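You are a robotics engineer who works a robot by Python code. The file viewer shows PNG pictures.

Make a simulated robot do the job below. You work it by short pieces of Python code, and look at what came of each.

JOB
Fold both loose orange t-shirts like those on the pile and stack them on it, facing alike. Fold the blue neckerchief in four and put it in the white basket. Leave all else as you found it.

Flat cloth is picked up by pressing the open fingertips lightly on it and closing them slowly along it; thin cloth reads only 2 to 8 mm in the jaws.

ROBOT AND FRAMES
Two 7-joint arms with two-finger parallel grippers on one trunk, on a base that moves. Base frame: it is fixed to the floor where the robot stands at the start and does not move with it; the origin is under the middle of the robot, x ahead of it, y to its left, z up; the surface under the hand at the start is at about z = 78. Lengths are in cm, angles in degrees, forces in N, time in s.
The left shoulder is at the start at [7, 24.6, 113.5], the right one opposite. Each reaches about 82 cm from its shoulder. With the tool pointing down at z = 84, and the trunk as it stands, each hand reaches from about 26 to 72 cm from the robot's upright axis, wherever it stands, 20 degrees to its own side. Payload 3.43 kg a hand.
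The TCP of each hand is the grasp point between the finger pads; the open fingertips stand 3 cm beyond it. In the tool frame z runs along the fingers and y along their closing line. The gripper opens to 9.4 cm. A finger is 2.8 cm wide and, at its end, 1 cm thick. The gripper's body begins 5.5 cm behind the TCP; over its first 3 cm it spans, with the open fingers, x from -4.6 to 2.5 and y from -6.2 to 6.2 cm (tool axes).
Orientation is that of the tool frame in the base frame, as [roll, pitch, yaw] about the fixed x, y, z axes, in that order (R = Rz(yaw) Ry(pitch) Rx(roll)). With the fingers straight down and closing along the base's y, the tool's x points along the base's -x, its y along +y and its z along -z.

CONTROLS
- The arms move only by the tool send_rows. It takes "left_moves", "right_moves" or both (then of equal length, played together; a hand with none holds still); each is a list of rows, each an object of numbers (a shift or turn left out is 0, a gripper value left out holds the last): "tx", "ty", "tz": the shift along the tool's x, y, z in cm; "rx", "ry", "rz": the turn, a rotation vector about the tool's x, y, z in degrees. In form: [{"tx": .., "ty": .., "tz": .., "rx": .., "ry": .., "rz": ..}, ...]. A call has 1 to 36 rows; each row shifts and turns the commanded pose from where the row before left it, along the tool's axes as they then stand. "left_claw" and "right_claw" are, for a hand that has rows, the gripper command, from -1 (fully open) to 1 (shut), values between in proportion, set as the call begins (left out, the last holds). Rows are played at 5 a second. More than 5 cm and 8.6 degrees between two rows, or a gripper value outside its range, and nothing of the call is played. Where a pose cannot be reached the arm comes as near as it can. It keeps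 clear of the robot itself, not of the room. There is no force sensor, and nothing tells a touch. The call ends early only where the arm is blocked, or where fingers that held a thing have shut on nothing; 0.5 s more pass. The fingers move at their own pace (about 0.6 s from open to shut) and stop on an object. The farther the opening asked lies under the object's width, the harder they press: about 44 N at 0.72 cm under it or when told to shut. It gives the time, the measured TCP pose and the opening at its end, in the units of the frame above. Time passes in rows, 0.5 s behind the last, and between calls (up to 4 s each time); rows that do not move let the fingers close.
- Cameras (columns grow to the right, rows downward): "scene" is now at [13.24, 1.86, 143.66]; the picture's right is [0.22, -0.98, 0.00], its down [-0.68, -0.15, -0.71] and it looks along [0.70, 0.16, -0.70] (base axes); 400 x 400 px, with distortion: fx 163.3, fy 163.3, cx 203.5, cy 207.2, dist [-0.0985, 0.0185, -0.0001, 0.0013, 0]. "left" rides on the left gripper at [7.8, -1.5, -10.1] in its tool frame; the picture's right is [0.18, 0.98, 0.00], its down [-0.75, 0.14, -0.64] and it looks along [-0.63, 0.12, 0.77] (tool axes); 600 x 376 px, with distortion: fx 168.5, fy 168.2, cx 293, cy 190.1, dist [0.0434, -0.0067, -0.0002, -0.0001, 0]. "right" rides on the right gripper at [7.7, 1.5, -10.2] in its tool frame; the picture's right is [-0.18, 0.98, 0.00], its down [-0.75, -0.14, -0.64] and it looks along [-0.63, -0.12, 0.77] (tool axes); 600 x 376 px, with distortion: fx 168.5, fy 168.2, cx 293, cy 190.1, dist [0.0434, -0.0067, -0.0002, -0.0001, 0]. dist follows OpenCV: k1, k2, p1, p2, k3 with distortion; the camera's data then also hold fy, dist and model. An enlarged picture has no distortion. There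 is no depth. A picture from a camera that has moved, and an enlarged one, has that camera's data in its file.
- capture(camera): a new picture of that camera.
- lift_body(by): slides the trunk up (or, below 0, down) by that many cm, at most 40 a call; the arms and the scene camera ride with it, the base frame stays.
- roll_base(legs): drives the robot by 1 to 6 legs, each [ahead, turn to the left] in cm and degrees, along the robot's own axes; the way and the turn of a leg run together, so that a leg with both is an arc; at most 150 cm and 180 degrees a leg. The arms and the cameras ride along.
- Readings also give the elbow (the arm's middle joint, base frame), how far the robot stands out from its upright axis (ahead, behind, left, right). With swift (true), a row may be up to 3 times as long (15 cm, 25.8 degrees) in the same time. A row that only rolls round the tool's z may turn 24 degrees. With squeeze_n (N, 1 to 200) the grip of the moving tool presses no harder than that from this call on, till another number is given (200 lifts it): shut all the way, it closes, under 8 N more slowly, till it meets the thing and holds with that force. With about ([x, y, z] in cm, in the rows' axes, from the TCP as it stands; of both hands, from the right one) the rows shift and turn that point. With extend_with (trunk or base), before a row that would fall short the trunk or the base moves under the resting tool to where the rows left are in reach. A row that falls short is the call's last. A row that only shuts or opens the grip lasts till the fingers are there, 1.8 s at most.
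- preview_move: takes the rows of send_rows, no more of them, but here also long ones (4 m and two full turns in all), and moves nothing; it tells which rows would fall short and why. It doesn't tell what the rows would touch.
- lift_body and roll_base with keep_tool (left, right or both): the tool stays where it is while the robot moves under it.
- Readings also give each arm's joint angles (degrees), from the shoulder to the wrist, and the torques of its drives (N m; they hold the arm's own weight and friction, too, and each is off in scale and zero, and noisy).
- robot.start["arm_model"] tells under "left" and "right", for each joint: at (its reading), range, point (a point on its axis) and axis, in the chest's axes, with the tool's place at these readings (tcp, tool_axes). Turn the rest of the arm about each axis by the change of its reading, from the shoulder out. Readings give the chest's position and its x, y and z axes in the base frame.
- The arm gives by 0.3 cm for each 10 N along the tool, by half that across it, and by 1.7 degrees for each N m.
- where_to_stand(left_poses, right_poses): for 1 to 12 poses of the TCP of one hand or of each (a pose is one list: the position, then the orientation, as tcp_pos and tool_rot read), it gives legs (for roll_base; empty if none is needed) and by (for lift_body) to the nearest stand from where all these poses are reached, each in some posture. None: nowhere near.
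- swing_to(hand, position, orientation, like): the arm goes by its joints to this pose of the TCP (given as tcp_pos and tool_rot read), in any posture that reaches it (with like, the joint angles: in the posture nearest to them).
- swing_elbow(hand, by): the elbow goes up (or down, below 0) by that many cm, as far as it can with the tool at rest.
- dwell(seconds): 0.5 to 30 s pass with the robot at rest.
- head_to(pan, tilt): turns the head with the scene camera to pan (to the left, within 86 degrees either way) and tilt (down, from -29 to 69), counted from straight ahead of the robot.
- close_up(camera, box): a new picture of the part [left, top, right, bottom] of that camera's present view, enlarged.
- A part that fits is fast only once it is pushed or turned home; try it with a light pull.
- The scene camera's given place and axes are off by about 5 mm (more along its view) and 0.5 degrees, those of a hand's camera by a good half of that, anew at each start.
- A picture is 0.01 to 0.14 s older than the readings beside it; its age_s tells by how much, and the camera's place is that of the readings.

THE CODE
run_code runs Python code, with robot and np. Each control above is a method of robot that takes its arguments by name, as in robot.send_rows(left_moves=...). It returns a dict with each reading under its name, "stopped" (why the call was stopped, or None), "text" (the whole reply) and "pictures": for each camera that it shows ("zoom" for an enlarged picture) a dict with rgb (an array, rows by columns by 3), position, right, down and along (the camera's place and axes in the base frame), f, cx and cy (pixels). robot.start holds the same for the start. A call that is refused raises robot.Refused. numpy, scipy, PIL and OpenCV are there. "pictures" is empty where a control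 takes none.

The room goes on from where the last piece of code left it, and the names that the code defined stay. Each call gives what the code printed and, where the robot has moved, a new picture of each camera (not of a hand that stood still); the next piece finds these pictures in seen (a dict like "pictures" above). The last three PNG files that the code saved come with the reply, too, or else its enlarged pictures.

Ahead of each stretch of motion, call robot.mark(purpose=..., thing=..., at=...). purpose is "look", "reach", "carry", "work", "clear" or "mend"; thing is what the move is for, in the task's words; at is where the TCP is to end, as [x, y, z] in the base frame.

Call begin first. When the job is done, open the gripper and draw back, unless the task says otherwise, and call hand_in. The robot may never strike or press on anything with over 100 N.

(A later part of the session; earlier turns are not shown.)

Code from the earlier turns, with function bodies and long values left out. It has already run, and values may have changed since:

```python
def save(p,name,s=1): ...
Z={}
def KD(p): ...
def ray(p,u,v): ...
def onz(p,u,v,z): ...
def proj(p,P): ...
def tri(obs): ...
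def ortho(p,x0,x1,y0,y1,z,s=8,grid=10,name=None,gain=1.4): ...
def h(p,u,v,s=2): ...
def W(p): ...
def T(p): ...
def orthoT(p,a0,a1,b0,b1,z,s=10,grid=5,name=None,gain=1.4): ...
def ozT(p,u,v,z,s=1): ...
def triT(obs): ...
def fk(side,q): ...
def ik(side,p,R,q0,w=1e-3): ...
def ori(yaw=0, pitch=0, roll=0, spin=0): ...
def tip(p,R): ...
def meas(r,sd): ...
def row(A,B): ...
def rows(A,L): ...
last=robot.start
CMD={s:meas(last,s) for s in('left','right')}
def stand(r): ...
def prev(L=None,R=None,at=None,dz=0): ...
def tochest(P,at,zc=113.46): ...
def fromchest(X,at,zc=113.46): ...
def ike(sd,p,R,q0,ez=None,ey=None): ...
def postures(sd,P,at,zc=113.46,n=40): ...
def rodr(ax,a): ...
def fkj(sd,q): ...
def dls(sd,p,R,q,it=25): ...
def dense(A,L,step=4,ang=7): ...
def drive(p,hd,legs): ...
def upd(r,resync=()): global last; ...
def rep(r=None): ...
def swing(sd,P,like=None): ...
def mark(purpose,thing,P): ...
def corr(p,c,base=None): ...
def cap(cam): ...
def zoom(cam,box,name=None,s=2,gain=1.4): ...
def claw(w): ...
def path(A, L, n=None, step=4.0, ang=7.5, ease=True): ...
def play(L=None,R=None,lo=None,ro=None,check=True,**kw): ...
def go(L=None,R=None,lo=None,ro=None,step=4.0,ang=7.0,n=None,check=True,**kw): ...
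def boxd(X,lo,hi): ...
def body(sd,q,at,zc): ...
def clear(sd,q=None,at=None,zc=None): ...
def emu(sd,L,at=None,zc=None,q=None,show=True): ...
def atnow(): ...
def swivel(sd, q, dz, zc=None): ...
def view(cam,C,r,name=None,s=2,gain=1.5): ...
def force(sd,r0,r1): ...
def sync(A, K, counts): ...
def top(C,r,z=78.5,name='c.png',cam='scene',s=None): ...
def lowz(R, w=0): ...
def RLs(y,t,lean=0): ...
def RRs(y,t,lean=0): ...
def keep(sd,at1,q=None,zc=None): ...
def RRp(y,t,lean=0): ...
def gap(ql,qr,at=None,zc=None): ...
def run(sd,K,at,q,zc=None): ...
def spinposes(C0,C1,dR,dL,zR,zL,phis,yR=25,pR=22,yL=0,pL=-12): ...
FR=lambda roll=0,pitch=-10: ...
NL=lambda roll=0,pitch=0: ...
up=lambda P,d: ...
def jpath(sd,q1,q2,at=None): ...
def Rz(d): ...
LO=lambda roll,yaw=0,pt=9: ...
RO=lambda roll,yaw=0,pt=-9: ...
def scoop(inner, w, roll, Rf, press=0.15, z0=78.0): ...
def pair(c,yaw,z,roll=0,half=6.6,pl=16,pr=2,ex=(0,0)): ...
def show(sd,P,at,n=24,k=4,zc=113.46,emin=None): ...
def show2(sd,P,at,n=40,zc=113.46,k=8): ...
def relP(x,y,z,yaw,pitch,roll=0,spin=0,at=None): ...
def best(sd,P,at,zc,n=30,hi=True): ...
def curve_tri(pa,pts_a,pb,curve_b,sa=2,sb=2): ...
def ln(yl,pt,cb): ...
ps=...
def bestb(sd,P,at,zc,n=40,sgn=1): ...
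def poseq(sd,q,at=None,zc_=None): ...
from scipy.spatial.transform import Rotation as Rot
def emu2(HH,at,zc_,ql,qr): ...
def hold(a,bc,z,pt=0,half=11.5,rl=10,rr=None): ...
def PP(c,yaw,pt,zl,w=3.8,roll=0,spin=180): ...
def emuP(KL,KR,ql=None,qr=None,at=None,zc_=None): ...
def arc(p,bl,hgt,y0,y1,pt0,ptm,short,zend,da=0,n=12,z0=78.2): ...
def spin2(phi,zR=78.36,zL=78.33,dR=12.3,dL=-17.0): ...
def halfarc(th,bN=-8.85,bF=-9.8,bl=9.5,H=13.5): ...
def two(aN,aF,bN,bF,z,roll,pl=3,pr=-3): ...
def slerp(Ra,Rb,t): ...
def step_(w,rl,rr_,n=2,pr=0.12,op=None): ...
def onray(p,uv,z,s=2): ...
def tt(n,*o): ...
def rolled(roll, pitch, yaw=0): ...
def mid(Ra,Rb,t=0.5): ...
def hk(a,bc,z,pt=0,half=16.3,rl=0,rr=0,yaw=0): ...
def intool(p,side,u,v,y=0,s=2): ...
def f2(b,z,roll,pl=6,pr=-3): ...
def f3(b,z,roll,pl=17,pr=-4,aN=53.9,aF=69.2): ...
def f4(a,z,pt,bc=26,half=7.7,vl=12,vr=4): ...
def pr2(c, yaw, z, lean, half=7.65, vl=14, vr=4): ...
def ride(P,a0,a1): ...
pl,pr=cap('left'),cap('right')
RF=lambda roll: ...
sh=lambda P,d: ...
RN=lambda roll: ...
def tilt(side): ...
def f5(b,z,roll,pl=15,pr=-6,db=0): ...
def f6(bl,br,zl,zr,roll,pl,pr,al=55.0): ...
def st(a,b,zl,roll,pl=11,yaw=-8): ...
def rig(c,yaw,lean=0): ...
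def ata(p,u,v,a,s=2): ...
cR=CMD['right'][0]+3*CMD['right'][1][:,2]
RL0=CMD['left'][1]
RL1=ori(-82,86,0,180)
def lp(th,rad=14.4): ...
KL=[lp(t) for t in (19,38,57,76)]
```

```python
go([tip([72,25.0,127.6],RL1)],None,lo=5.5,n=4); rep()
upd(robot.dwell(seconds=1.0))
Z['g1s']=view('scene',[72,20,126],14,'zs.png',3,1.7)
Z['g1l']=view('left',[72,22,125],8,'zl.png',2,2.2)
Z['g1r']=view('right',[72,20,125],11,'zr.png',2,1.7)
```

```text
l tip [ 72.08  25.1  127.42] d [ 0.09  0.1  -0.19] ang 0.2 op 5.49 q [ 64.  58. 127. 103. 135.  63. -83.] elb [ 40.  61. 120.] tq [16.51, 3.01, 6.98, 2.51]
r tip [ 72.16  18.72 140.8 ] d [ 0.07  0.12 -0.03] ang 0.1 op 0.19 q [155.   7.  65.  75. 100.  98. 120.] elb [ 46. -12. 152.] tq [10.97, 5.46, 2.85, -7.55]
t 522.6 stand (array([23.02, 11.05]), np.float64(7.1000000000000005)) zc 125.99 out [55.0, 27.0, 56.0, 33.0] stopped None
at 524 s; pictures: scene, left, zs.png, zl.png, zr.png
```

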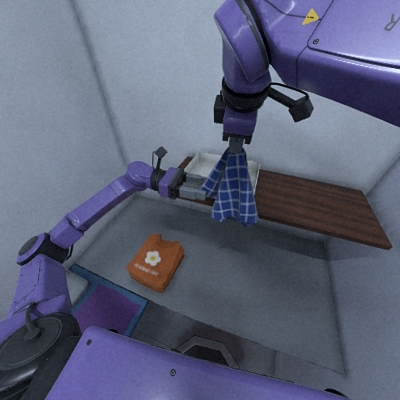

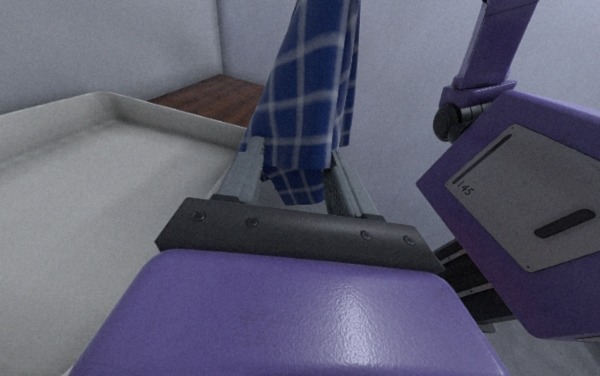

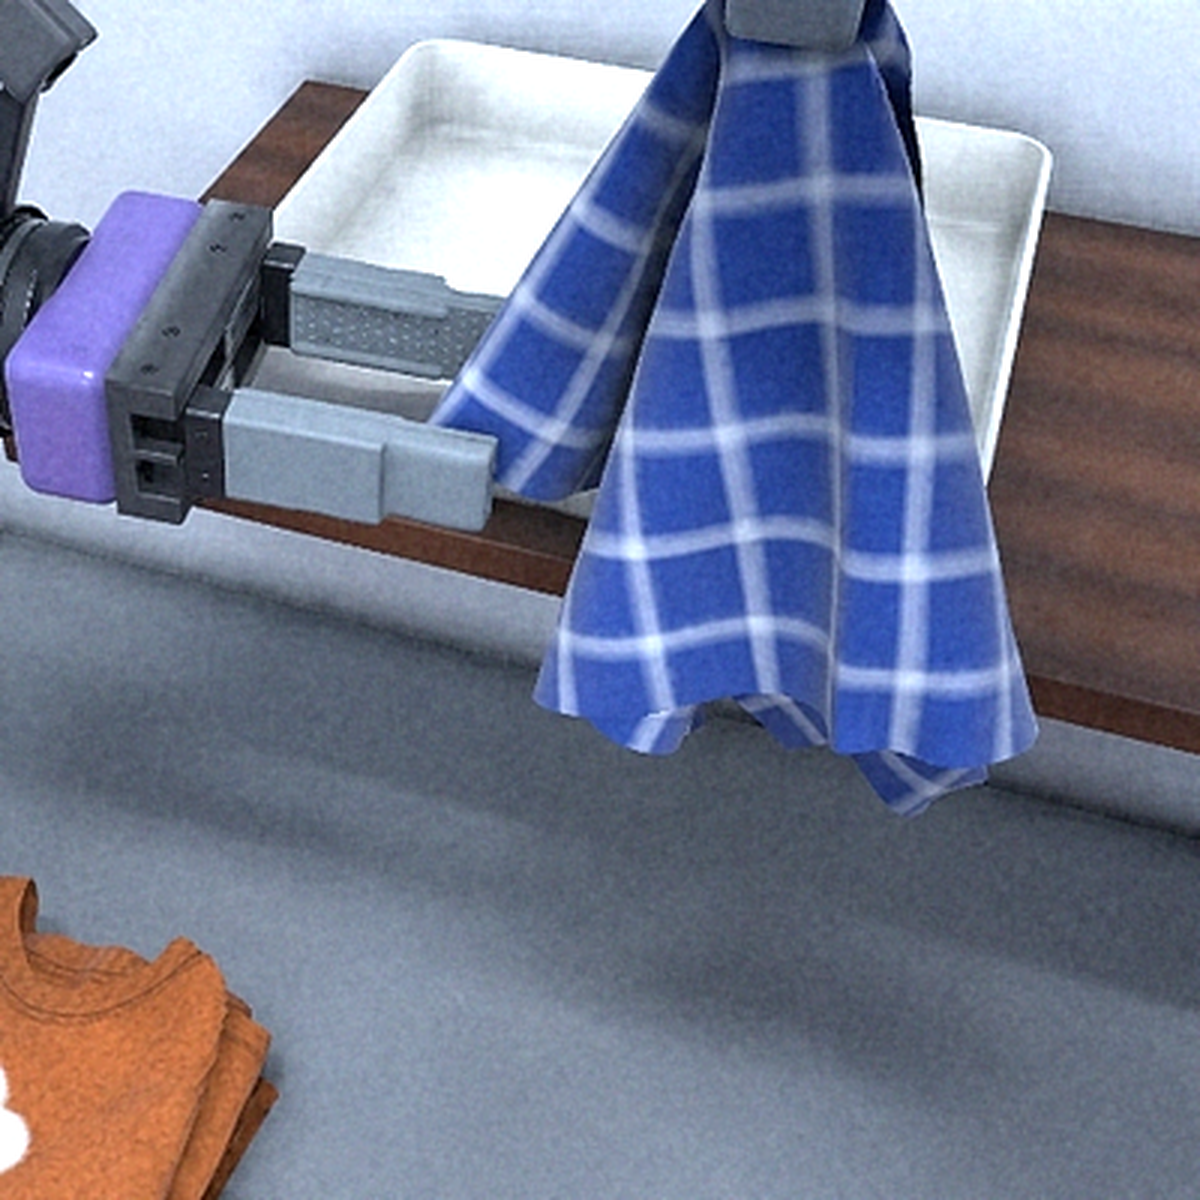

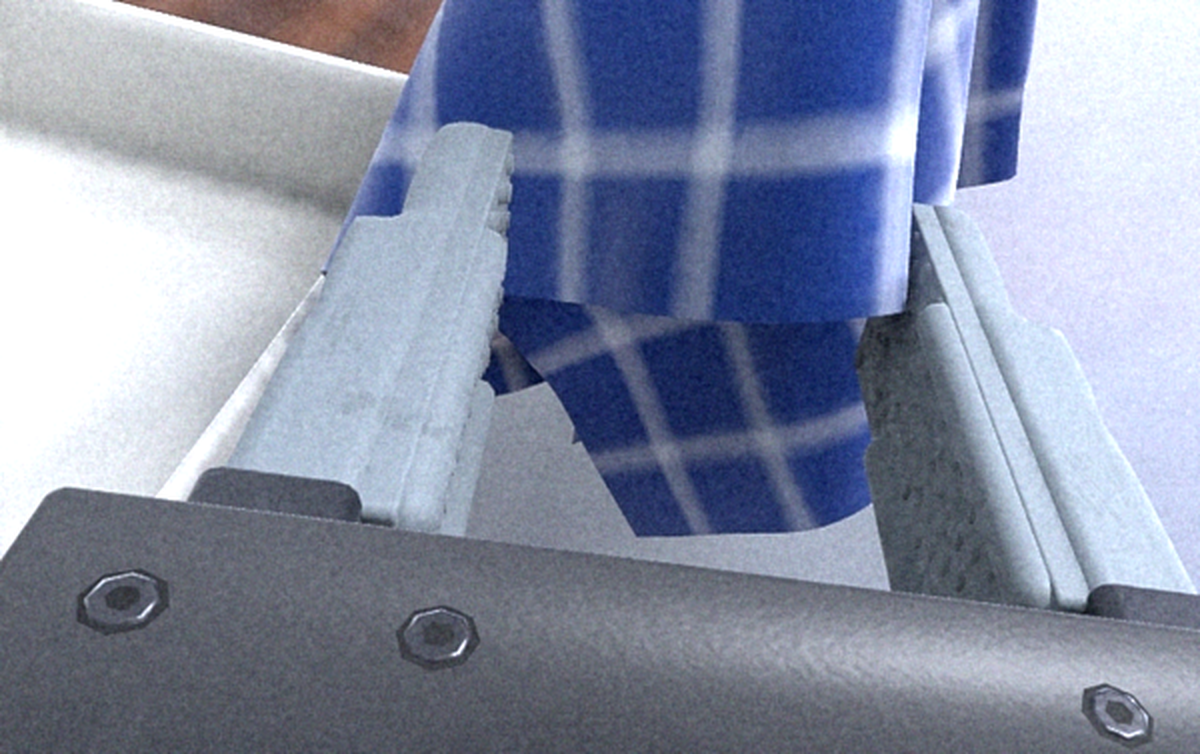

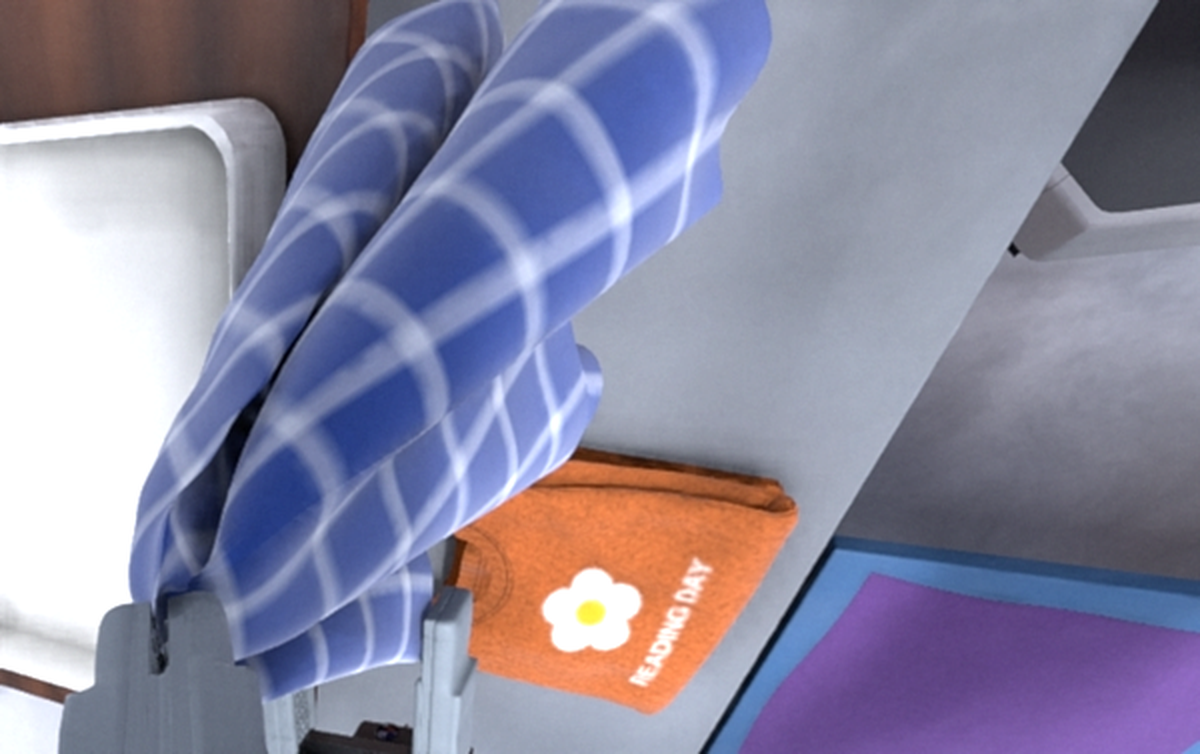

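```python
l_,s_,r_=Z['g1l'],Z['g1s'],Z['g1r']
for z in (113,114,115,116,117,118,119):
    X=ozT(l_,637,536,z,2); print(np.round(X,1),round(float(np.linalg.norm(X-cR)),1),np.round(proj(s_,[W(X)])*3),np.round(proj(r_,[W(X)])*2))
for (u,v) in ((705,535),(812,530),(870,505)):
    for (u2,v2) in ((640,752),(690,735),(700,712),(590,720),(790,748)):
        X,e=triT([h(l_,u,v),h(s_,u2,v2,3)])
        if e[0]<0.35: print((u,v),(u2,v2),np.round(X,1),np.round(e,2))
zs=view('scene',[70,19,118],6,'zs.png',2,1.9); zl=zoom('left',[255,160,335,215],'zl.png',2,2.8)
```

```text
[ 71.8  18.3 113. ] 27.8 [[691. 790.]] [[491. 293.]]
[ 71.8  19.2 114. ] 26.8 [[669. 765.]] [[481. 323.]]
[ 71.8  20.1 115. ] 25.9 [[646. 739.]] [[471. 353.]]
[ 71.8  21.  116. ] 24.9 [[623. 713.]] [[461. 383.]]
[ 71.8  21.8 117. ] 24.1 [[600. 686.]] [[452. 412.]]
[ 71.8  22.7 118. ] 23.2 [[576. 659.]] [[442. 442.]]
[ 71.8  23.6 119. ] 22.4 [[551. 631.]] [[432. 472.]]
(705, 535) (640, 752) [ 70.2  20.1 116. ] [0.2 0.2]
(705, 535) (590, 720) [ 70.2  21.6 117.3] [0.09 0.09]
at 524 s; pictures: zs.png, zl.png
```

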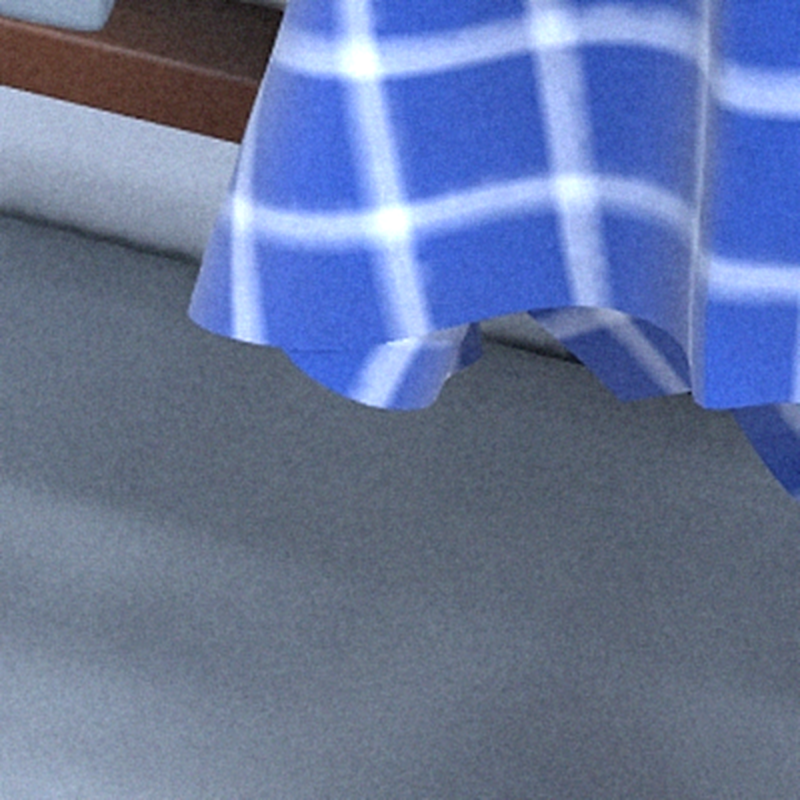

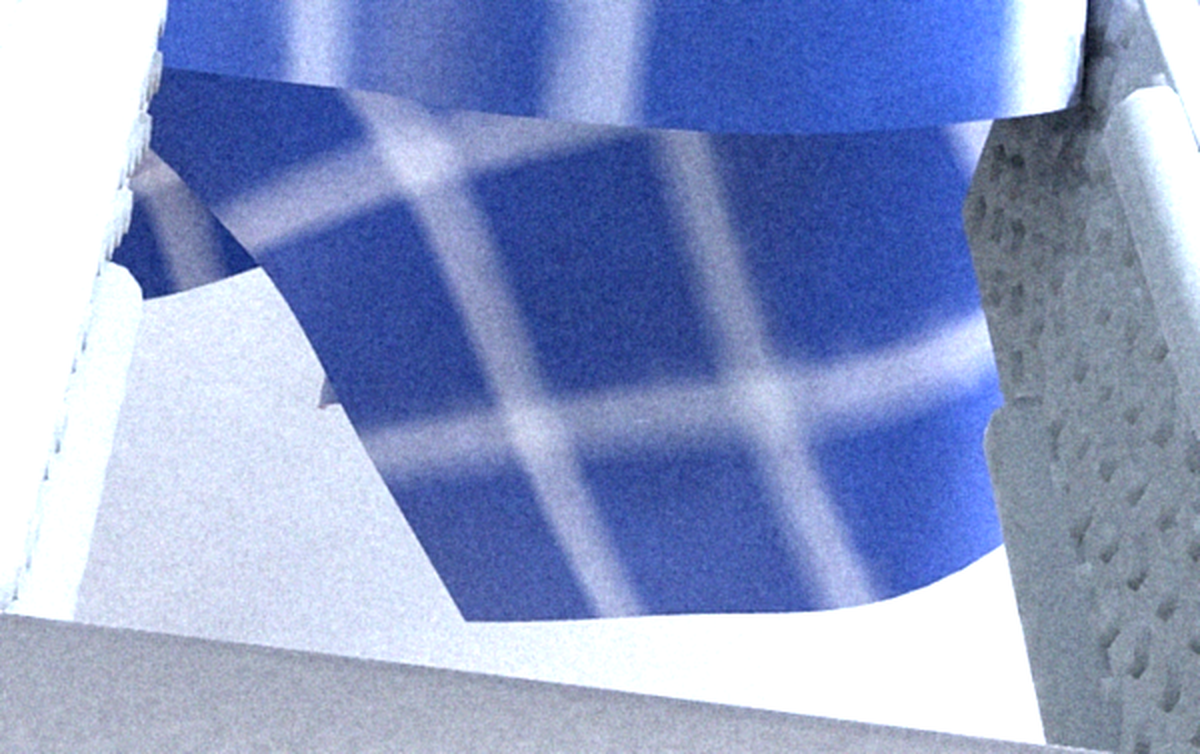

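```python
tt('D',(zs,482,355),(zl,466,621)); tt('D2',(zs,385,405),(zl,845,605)); tt('D1',(zs,452,374),(zl,620,617))
mark('mend','blue neckerchief',tip([62,22,118],RL1))
r=robot.roll_base(legs=[[-10,-7]]); upd(r,['left','right']); rep()
cR=CMD['right'][0]+3*CMD['right'][1][:,2]
Rz_=lambda d:Rot.from_euler('z',d,degrees=True).as_matrix()
RR0=CMD['right'][1]; RR1=ln(5,28,0)
print(np.round(RR0,2),np.round(RR1,2))
KR=[tip(cR+[0,0,.5],mid(RR0,RR1,.12)),tip(cR+[-1,0,3],mid(RR0,RR1,.6)),tip(cR+[-1.5,0,4],RR1)]
KL=[tip([62,27,126],ori(-88,84,0,180)),tip([62,28,121],ori(-88,82,0,180)),tip([61.5,26,118],ori(-88,82,0,180))]
emuP(KL,KR)
```

```text
D [ 72.5  18.9 114.8] [0.95 0.95]
D2 [ 68.3  20.  117.6] [0.83 0.83]
D1 [ 70.7  19.3 115.9] [1. 1.]
l tip [ 63.76  18.42 127.35] d [0. 0. 0.] ang 0.0 op 5.49 q [ 64.  58. 127. 103. 135.  63. -83.] elb [ 36.  58. 120.] tq [16.44, 2.61, 7.46, 2.89]
r tip [ 63.06  12.03 140.69] d [0. 0. 0.] ang 0.0 op 0.19 q [155.   7.  65.  75. 100.  98. 120.] elb [ 33. -16. 152.] tq [11.28, 4.6, 2.93, -7.92]
t 526.0 stand (array([12.99, 10.56]), np.float64(0.20000000000000018)) zc 125.99 out [56.0, 27.0, 56.0, 33.0] stopped None
[[-0.02 -0.86  0.51]
 [-1.    0.03  0.03]
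 [-0.04 -0.5  -0.86]] [[ 0.88  0.01  0.47]
 [-0.01 -1.    0.04]
 [ 0.47 -0.04 -0.88]]
[ 62.  27. 126.] [ 59.  70. 130. 103. 138.  73. -93.] | [ 63.  12. 141.] [155.   8.  65.  75.  99.  98. 108.] gap 25.0 shelf 11.8 36.2 wall 14.6 [0.0, 0.0]
[ 62.  28. 121.] [ 54.  72. 128. 102. 137.  74. -99.] | [ 62.  12. 144.] [155.   7.  67.  70.  98. 104.  59.] gap 28.3 shelf 9.5 38.7 wall 15.0 [0.0, 0.0]
[ 62.  26. 118.] [  51.   70.  127.  105.  138.   70. -101.] | [ 62.  12. 145.] [155.   6.  67.  67.  97. 108.  20.] gap 29.2 shelf 9.2 39.7 wall 15.6 [0.0, 0.0]
at 526 s; pictures: scene, right, left
```

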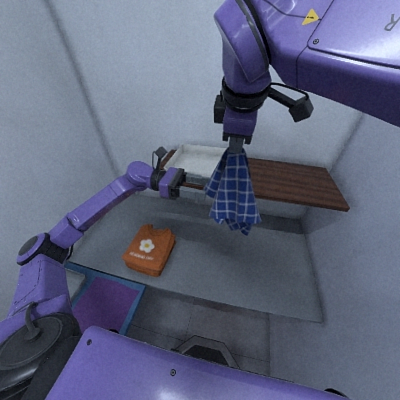

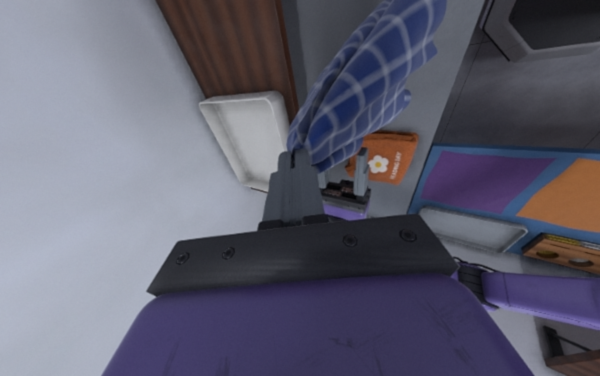

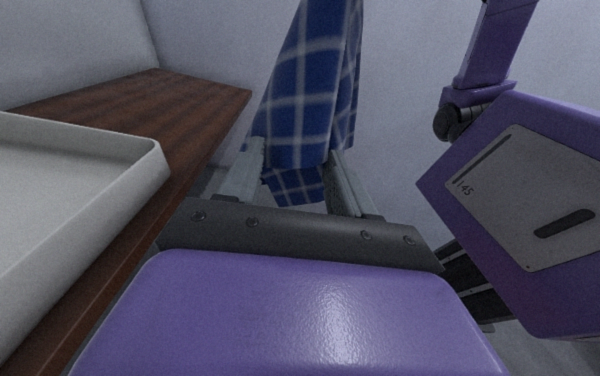

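```python
cn=[4,6,6]
play(sync(CMD['left'],KL,cn),sync(CMD['right'],KR,cn),lo=3.6); upd(robot.dwell(seconds=1.5)); rep()
Z['g2s']=view('scene',[61,12,124],11,'zs.png',3,1.8)
Z['g2l']=view('left',[61,13,121],9,'zl.png',2,2.2)
Z['g2r']=view('right',[61,12,122],10,'zr.png',2,1.8)
```

```text
l tip [ 61.31  25.95 118.09] d [-0.21 -0.05  0.08] ang 0.4 op 3.59 q [  55.   73.  122.  105.  142.   69. -103.] elb [ 30.  62. 121.] tq [14.05, 4.25, 7.36, 2.71]
r tip [ 61.31  11.94 144.81] d [-0.26 -0.09  0.12] ang 0.2 op 0.19 q [155.   5.  69.  66.  97. 109.  20.] elb [ 33. -15. 152.] tq [11.19, 5.28, 2.66, -7.25]
t 536.0 stand (array([13.  , 10.56]), np.float64(0.20000000000000018)) zc 125.9 out [53.0, 27.0, 59.0, 32.0] stopped None
at 536 s; pictures: scene, right, left, zs.png, zl.png, zr.png
```

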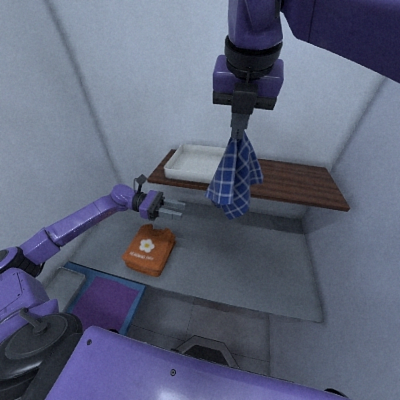

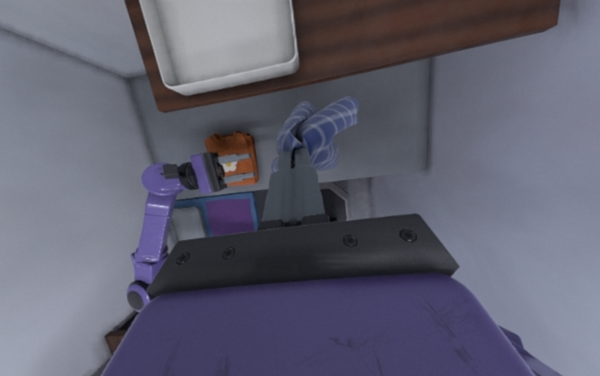

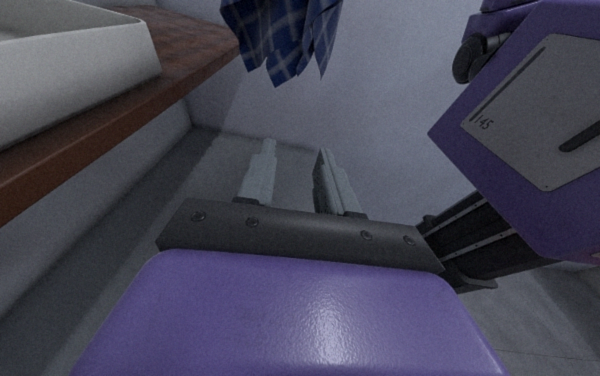

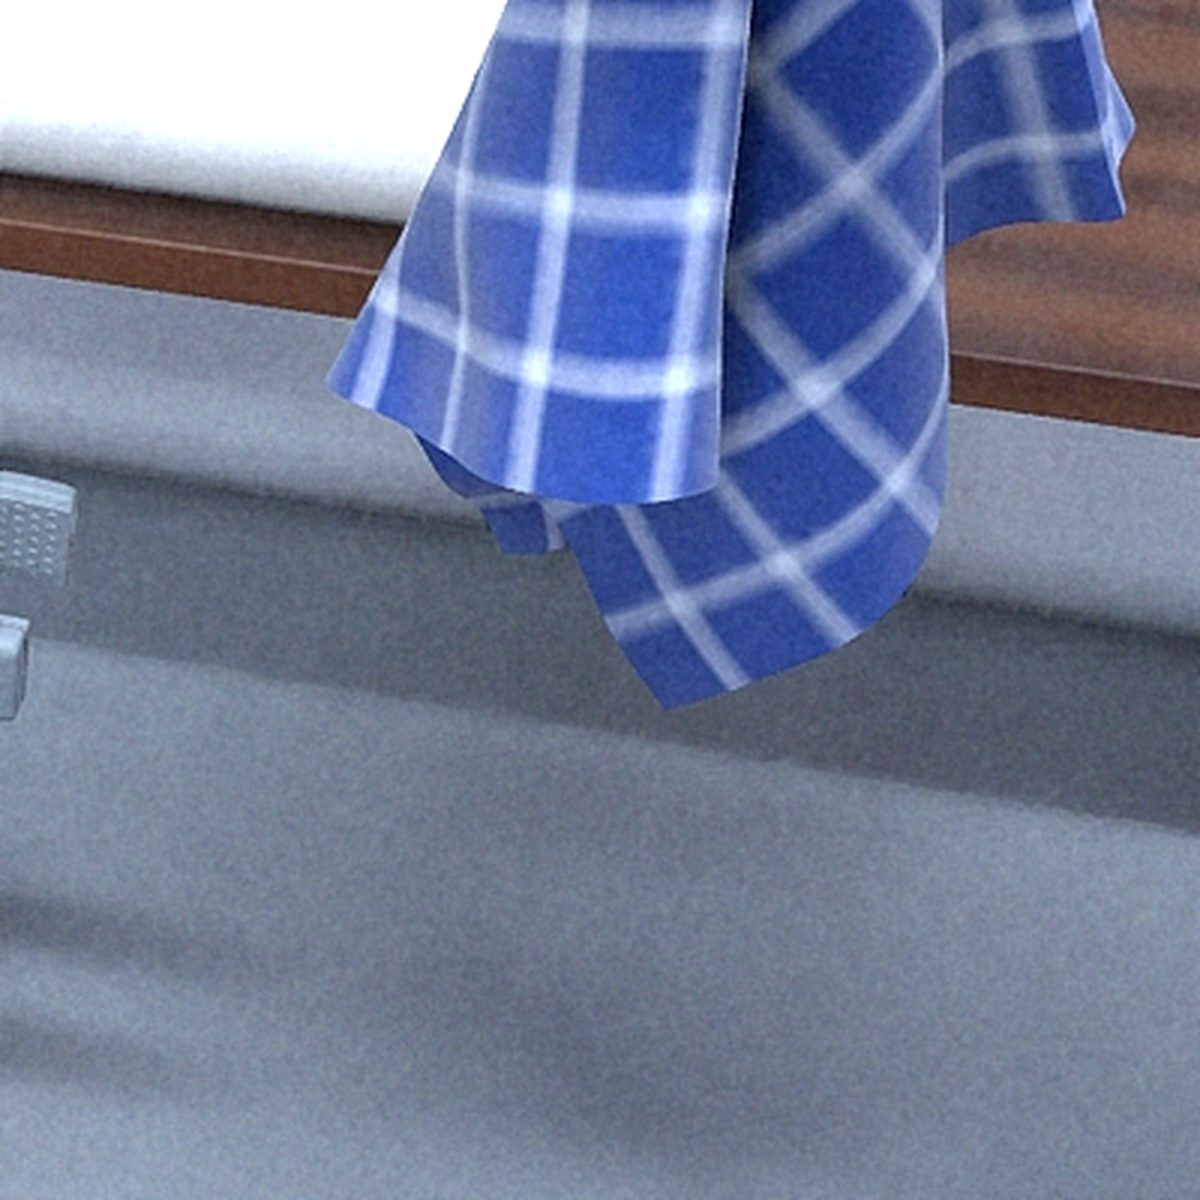

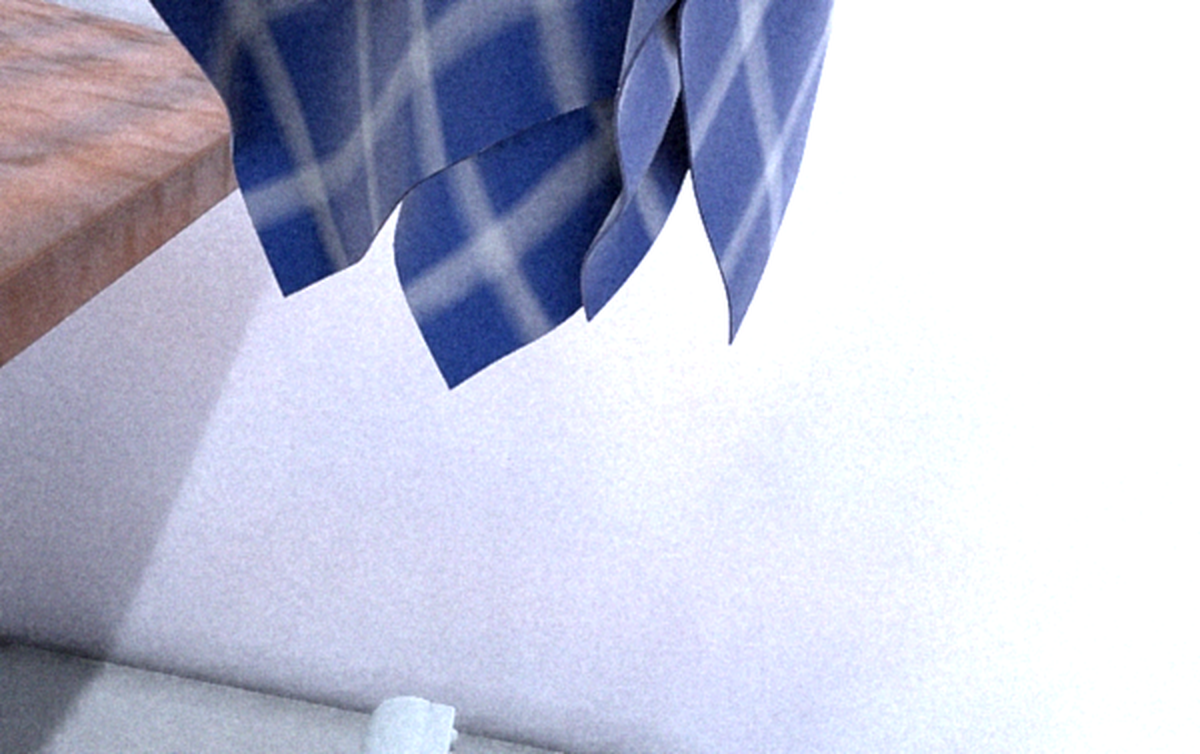

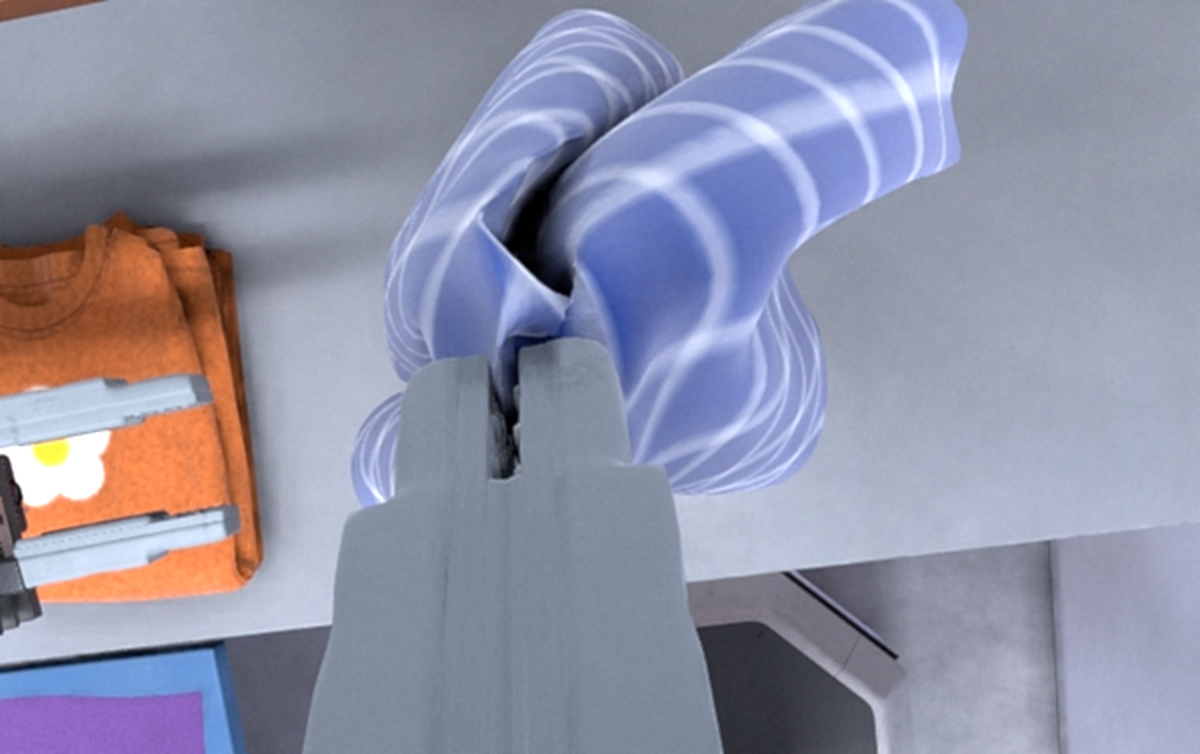

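```python
print(triT([h(Z['g2s'],668,710,3),h(Z['g2l'],731,344)]))
print(triT([h(Z['g2s'],682,605,3),h(Z['g2l'],770,190)]))
rep()
import inspect
```

```text
(array([ 58.83,  10.73, 120.39]), [0.0, 0.0])
(array([ 59.  ,  10.84, 123.33]), [0.16, 0.16])
l tip [ 61.31  25.95 118.09] d [-0.21 -0.05  0.08] ang 0.4 op 3.59 q [  55.   73.  122.  105.  142.   69. -103.] elb [ 30.  62. 121.] tq [14.05, 4.25, 7.36, 2.71]
r tip [ 61.31  11.94 144.81] d [-0.26 -0.09  0.12] ang 0.2 op 0.19 q [155.   5.  69.  66.  97. 109.  20.] elb [ 33. -15. 152.] tq [11.19, 5.28, 2.66, -7.25]
t 536.0 stand (array([13.  , 10.56]), np.float64(0.20000000000000018)) zc 125.9 out [53.0, 27.0, 59.0, 32.0] stopped None
at 536 s; pictures: none, as the robot has not moved
```

```python
ps=cap('scene'); save(np.clip(ps['rgb']*1.3,0,255).astype(np.uint8),'sc',2)
Z['k1s']=view('scene',(59,11,126),9,'k1s',2,1.5)
pl=cap('left'); save(np.clip(pl['rgb']*1.5,0,255).astype(np.uint8),'lf',2)
print(Z['k1s']['rgb'].shape)
```

```text
Traceback (most recent call last):
  File "code275", line 1, in <module>
    ps=cap('scene'); save(np.clip(ps['rgb']*1.3,0,255).astype(np.uint8),'sc',2)
                     ~~~~^^^^^^^^^^^^^^^^^^^^^^^^^^^^^^^^^^^^^^^^^^^^^^^^^^^^^^
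  File "code1", line 13, in save
    im.save(name)
    ~~~~~~~^^^^^^
ValueError: unknown file extension:
at 536 s; pictures: none, as the robot has not moved
```

```python
ps=cap('scene'); save(np.clip(ps['rgb']*1.3,0,255).astype(np.uint8),'sc.png',2)
Z['k1s']=view('scene',(59,11,126),9,'k1s.png',2,1.5)
pl=cap('left'); save(np.clip(pl['rgb']*1.5,0,255).astype(np.uint8),'lf.png',2)
print(Z['k1s']['rgb'].shape)
```

```text
(400, 400, 3)
at 536 s; pictures: sc.png, k1s.png, lf.png
```

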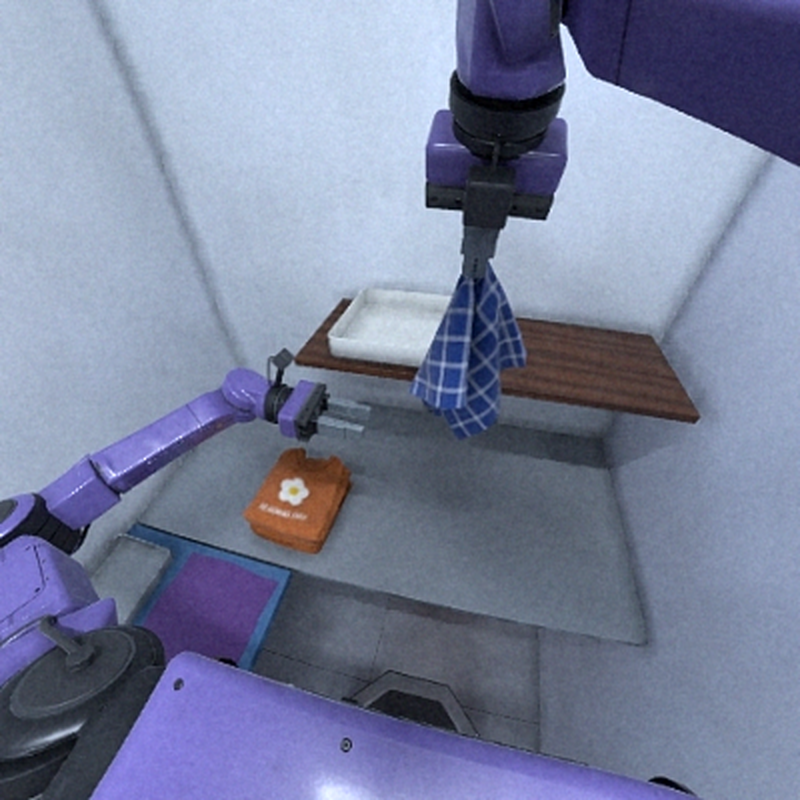

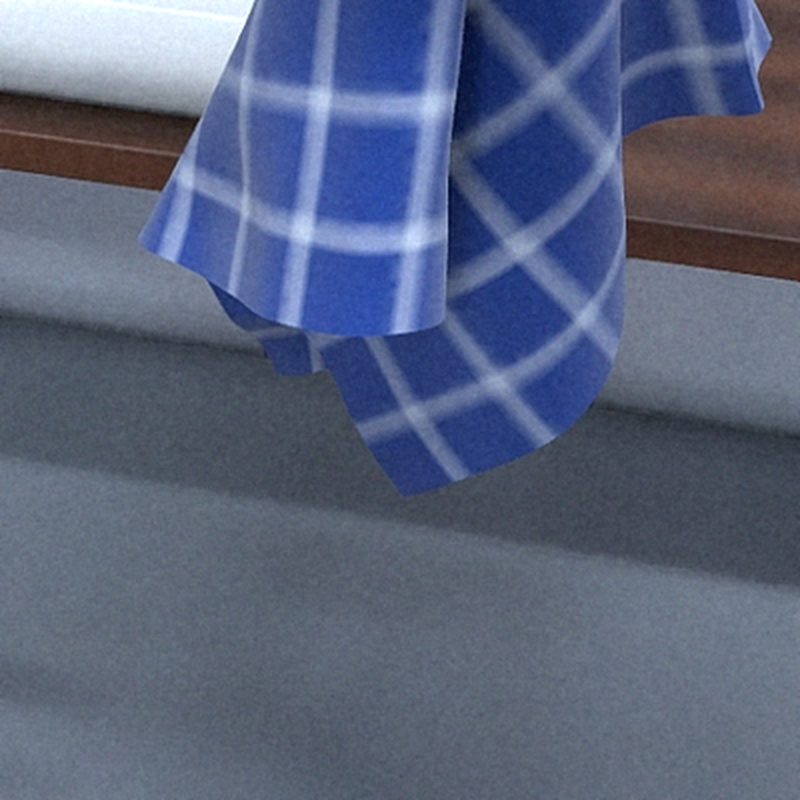

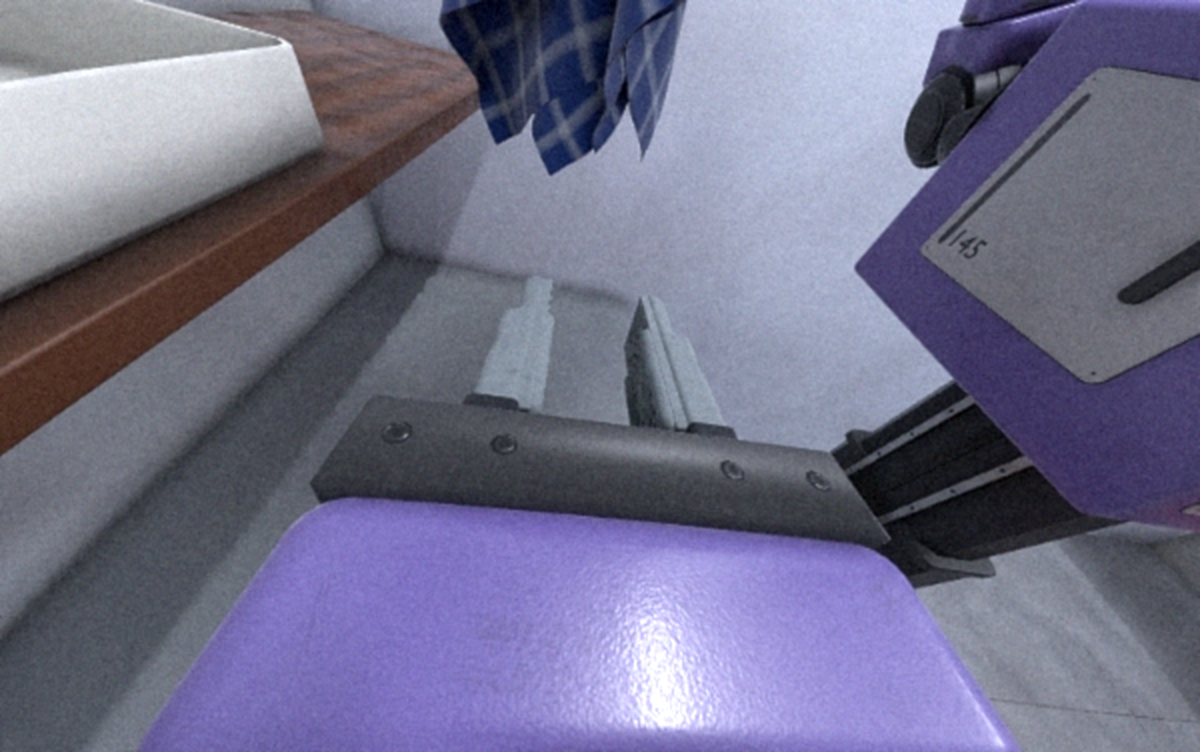

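```python
Z['k1l']=zoom('left',[235,0,355,120],'k1l.png',2,2.0)
print(Z['k1l']['rgb'].shape)
print(np.round(CMD['left'][1],2))
```

```text
(377, 600, 3)
[[ 0.   -1.    0.03]
 [-0.14 -0.03 -0.99]
 [ 0.99  0.   -0.14]]
at 536 s; pictures: k1l.png
```

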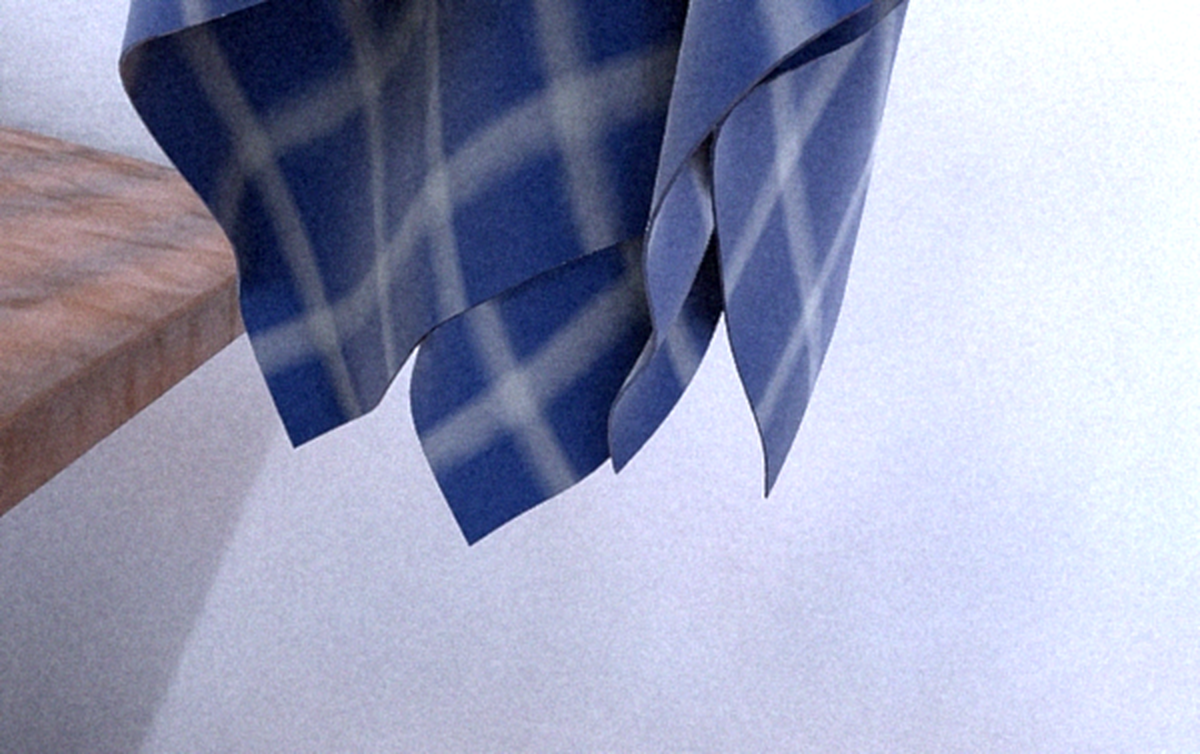

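```python
S,Lq=Z['k1s'],Z['k1l']
D=tt('corner',(S,404,496),(Lq,767,497))
tt('cross1',(S,416,411),(Lq,808,327))
tt('upedge1',(S,365,438),(Lq,759,410))
tt('lowedge1',(S,461,478),(Lq,813,398))
tt('cross21',(S,495,381),(Lq,826,270))
tt('cross12',(S,375,338),(Lq,785,170))
tt('other corner',(S,277,376),(Lq,616,473))
for u,v in [(616,473),(470,545),(294,447)]:
    print([ata(Lq,u,v,a) for a in (60,61,62,64)])
```

```text
corner [ 58.8  10.8 120.4] [0.01 0.01]
cross1 [ 59.   10.9 123.4] [0.16 0.16]
upedge1 [ 59.5  12.1 122. ] [0.12 0.12]
lowedge1 [ 58.3   9.4 122. ] [0.06 0.06]
cross21 [ 59.1   9.  124.4] [0.58 0.58]
cross12 [ 60.1  12.2 125.4] [0.14 0.14]
other corner [ 62.1  15.  121.2] [0.04 0.04]
[array([  60. , -287.2,   44.6]), array([  61. , -143.2,   81.1]), array([ 62. ,   0.8, 117.7]), array([ 64. , 288.8, 190.8])]
[array([ 60. ,  61.2, 134.6]), array([ 61. ,  51. , 131.3]), array([ 62. ,  40.9, 128. ]), array([ 64. ,  20.6, 121.4])]
[array([ 60. ,  47.7, 129.9]), array([ 61. ,  43.5, 128.7]), array([ 62. ,  39.3, 127.5]), array([ 64. ,  31. , 125.1])]
at 536 s; pictures: none, as the robot has not moved
```

```python
for yw in (-90,-100,-110):
  for pt in (110,120,130):
    Rg=ori(yw,pt,0,180)
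    tp=np.array([58.8,10.8,120.4])+2.2*Rg[:,2]+0.9*Rg[:,0]
    G=tip(tp,Rg); P=sh(G,-5.5*Rg[:,2])
    rowsL=sync(CMD['left'],[P,G],[8,3])
    q=emu('left',rowsL,show=False)
    t=robot.preview_move(left_moves=rows(CMD['left'],rowsL))['text']
    print(yw,pt,np.round(tp,1),np.round(q),'every row is in reach' in t, clear('left',q))
```

```text
-90 110 [ 58.8   9.  122. ] [  42.   45.  127.  110.  159.   45. -112.] True {'shelf': 11.4, 'wall': 51.7, 'table': 26.7}
-90 120 [ 58.8   9.3 122.3] [  34.   39.  132.  107.  160.   51. -121.] True {'shelf': 11.4, 'wall': 51.0, 'table': 23.1}
-90 130 [ 58.8   9.7 122.5] [  28.   31.  136.  103.  161.   58. -128.] True {'shelf': 11.4, 'wall': 50.1, 'table': 20.1}
-100 110 [ 58.5   9.1 122. ] [  49.   42.  122.  102.  156.   60. -114.] True {'shelf': 9.9, 'wall': 51.0, 'table': 27.9}
-100 120 [ 58.5   9.4 122.3] [  43.   38.  125.   99.  160.   64. -122.] True {'shelf': 10.1, 'wall': 50.3, 'table': 25.2}
-100 130 [ 58.6   9.7 122.5] [  36.   32.  130.   97.  161.   69. -127.] True {'shelf': 10.2, 'wall': 49.4, 'table': 22.0}
-110 110 [ 58.2   9.1 122. ] [  53.   38.  120.   93.  150.   75. -114.] True {'shelf': 7.2, 'wall': 50.0, 'table': 28.3}
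-110 120 [ 58.3   9.4 122.3] [  48.   35.  122.   92.  156.   77. -121.] True {'shelf': 8.2, 'wall': 49.3, 'table': 26.2}
-110 130 [ 58.4   9.8 122.5] [  44.   31.  123.   90.  161.   81. -127.] True {'shelf': 9.2, 'wall': 48.4, 'table': 24.1}
at 536 s; pictures: scene
```

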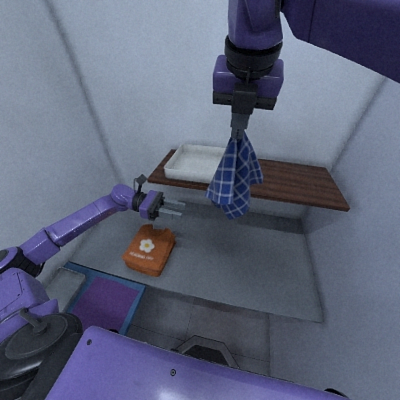

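```python
Rg=ori(-105,128,0,180)
tp=np.array([58.85,10.8,120.4])+2.2*Rg[:,2]+0.9*Rg[:,0]
G=tip(tp,Rg); P=sh(G,-5.0*Rg[:,2])
mark('mend','blue neckerchief',G)
play(sync(CMD['left'],[P],[8]),lo=2.8)
rep()
Z['k2s']=view('scene',(59,11,122),6,'k2s.png',2,1.5)
Z['k2l']=zoom('left',[220,40,380,200],'k2l.png',2,1.8)
print(np.round(tp,2))
```

```text
l tip [ 59.39  13.43 119.47] d [-0.17 -0.04  0.08] ang 0.2 op 2.79 q [  41.   38.  124.   90.  160.   84. -132.] elb [ 37.  50. 108.] tq [16.97, 2.27, 5.58, 6.96]
r tip [ 61.3   11.99 144.8 ] d [-0.26 -0.04  0.11] ang 0.2 op 0.19 q [155.   5.  69.  66.  97. 109.  20.] elb [ 33. -15. 152.] tq [11.01, 5.14, 2.53, -7.32]
t 538.6 stand (array([13.  , 10.56]), np.float64(0.20000000000000018)) zc 125.9 out [57.0, 27.0, 48.0, 32.0] stopped None
[ 58.54   9.66 122.46]
at 539 s; pictures: scene, left, k2s.png, k2l.png
```

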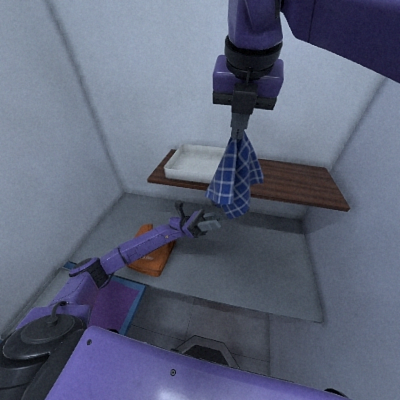

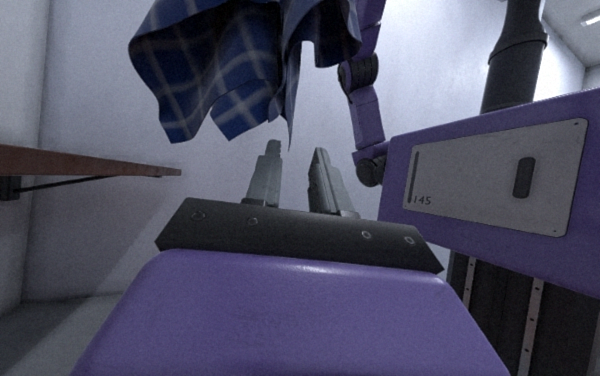

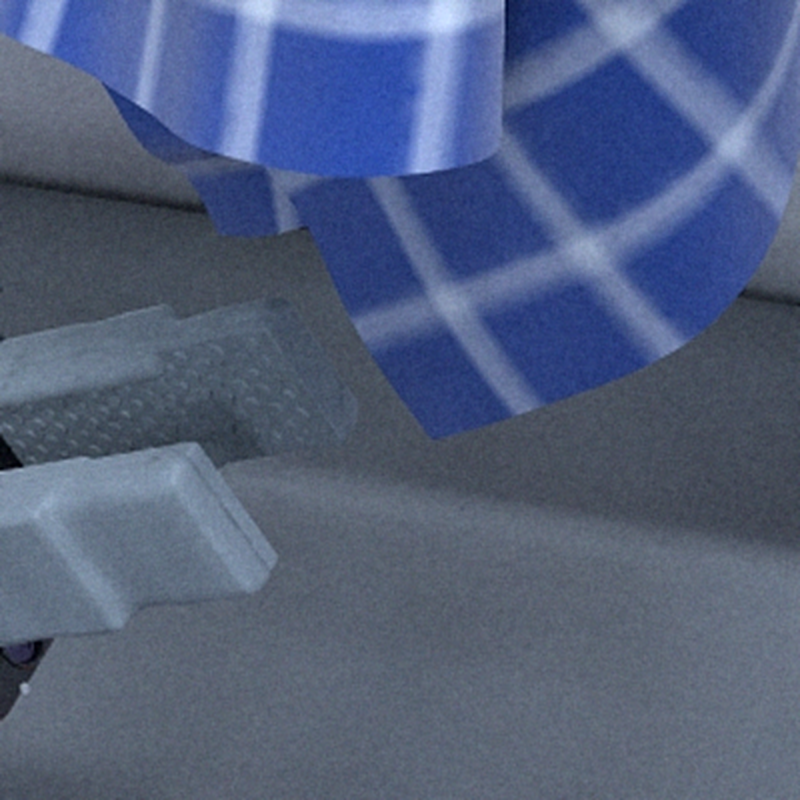

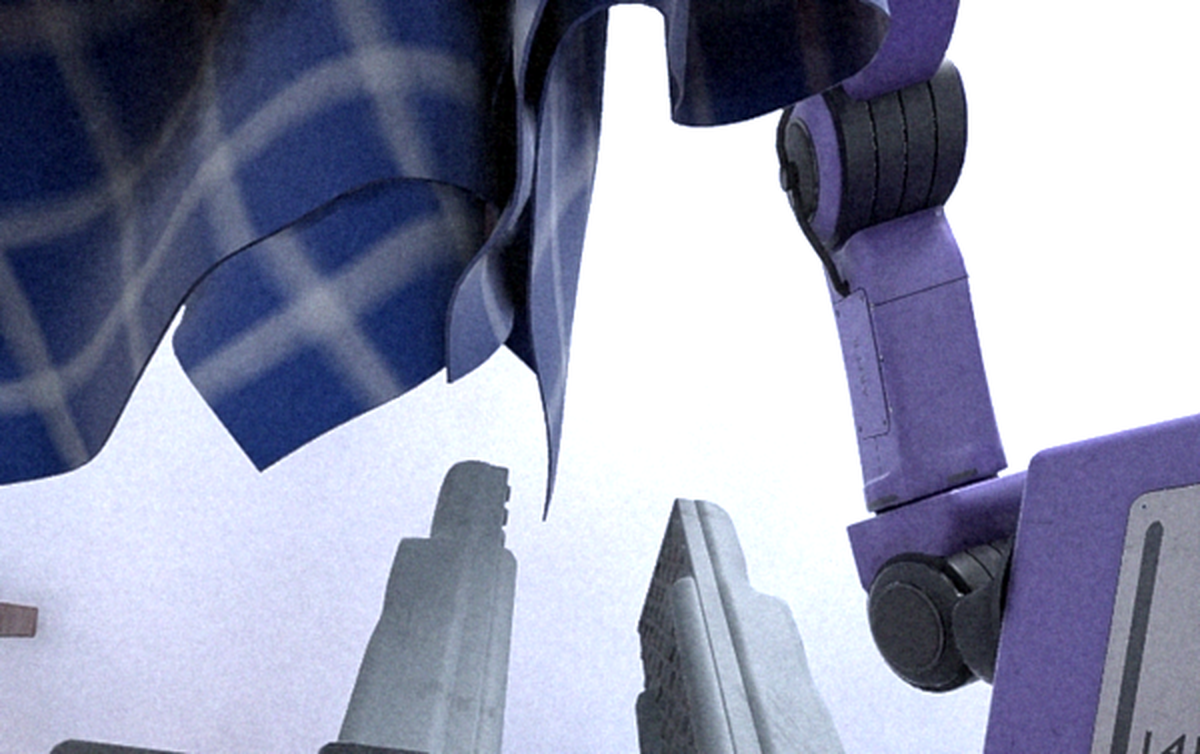

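```python
S,Lq=Z['k2s'],Z['k2l']
Pm,Rm=meas(last,'left')
tipm=Pm+3*Rm[:,2]
for n,a_,b_ in [('corner',(435,440),(545,520)),('up1',(363,338),(537,350)),('other',(220,235),(448,382))]:
    X=tt(n,(S,*a_),(Lq,*b_)); print('   tool from tip',np.round(Rm.T@(X-tipm),2))
```

```text
corner [ 59.   10.7 120.4] [0.01 0.01]
   tool from tip [-0.97 -0.34  2.71]
up1 [ 59.7  12.2 122.8] [0.66 0.66]
   tool from tip [ 1.93 -0.62  2.93]
other [ 62.3  14.9 121.3] [0.04 0.04]
   tool from tip [ 2.76 -2.4  -0.63]
at 539 s; pictures: none, as the robot has not moved
```

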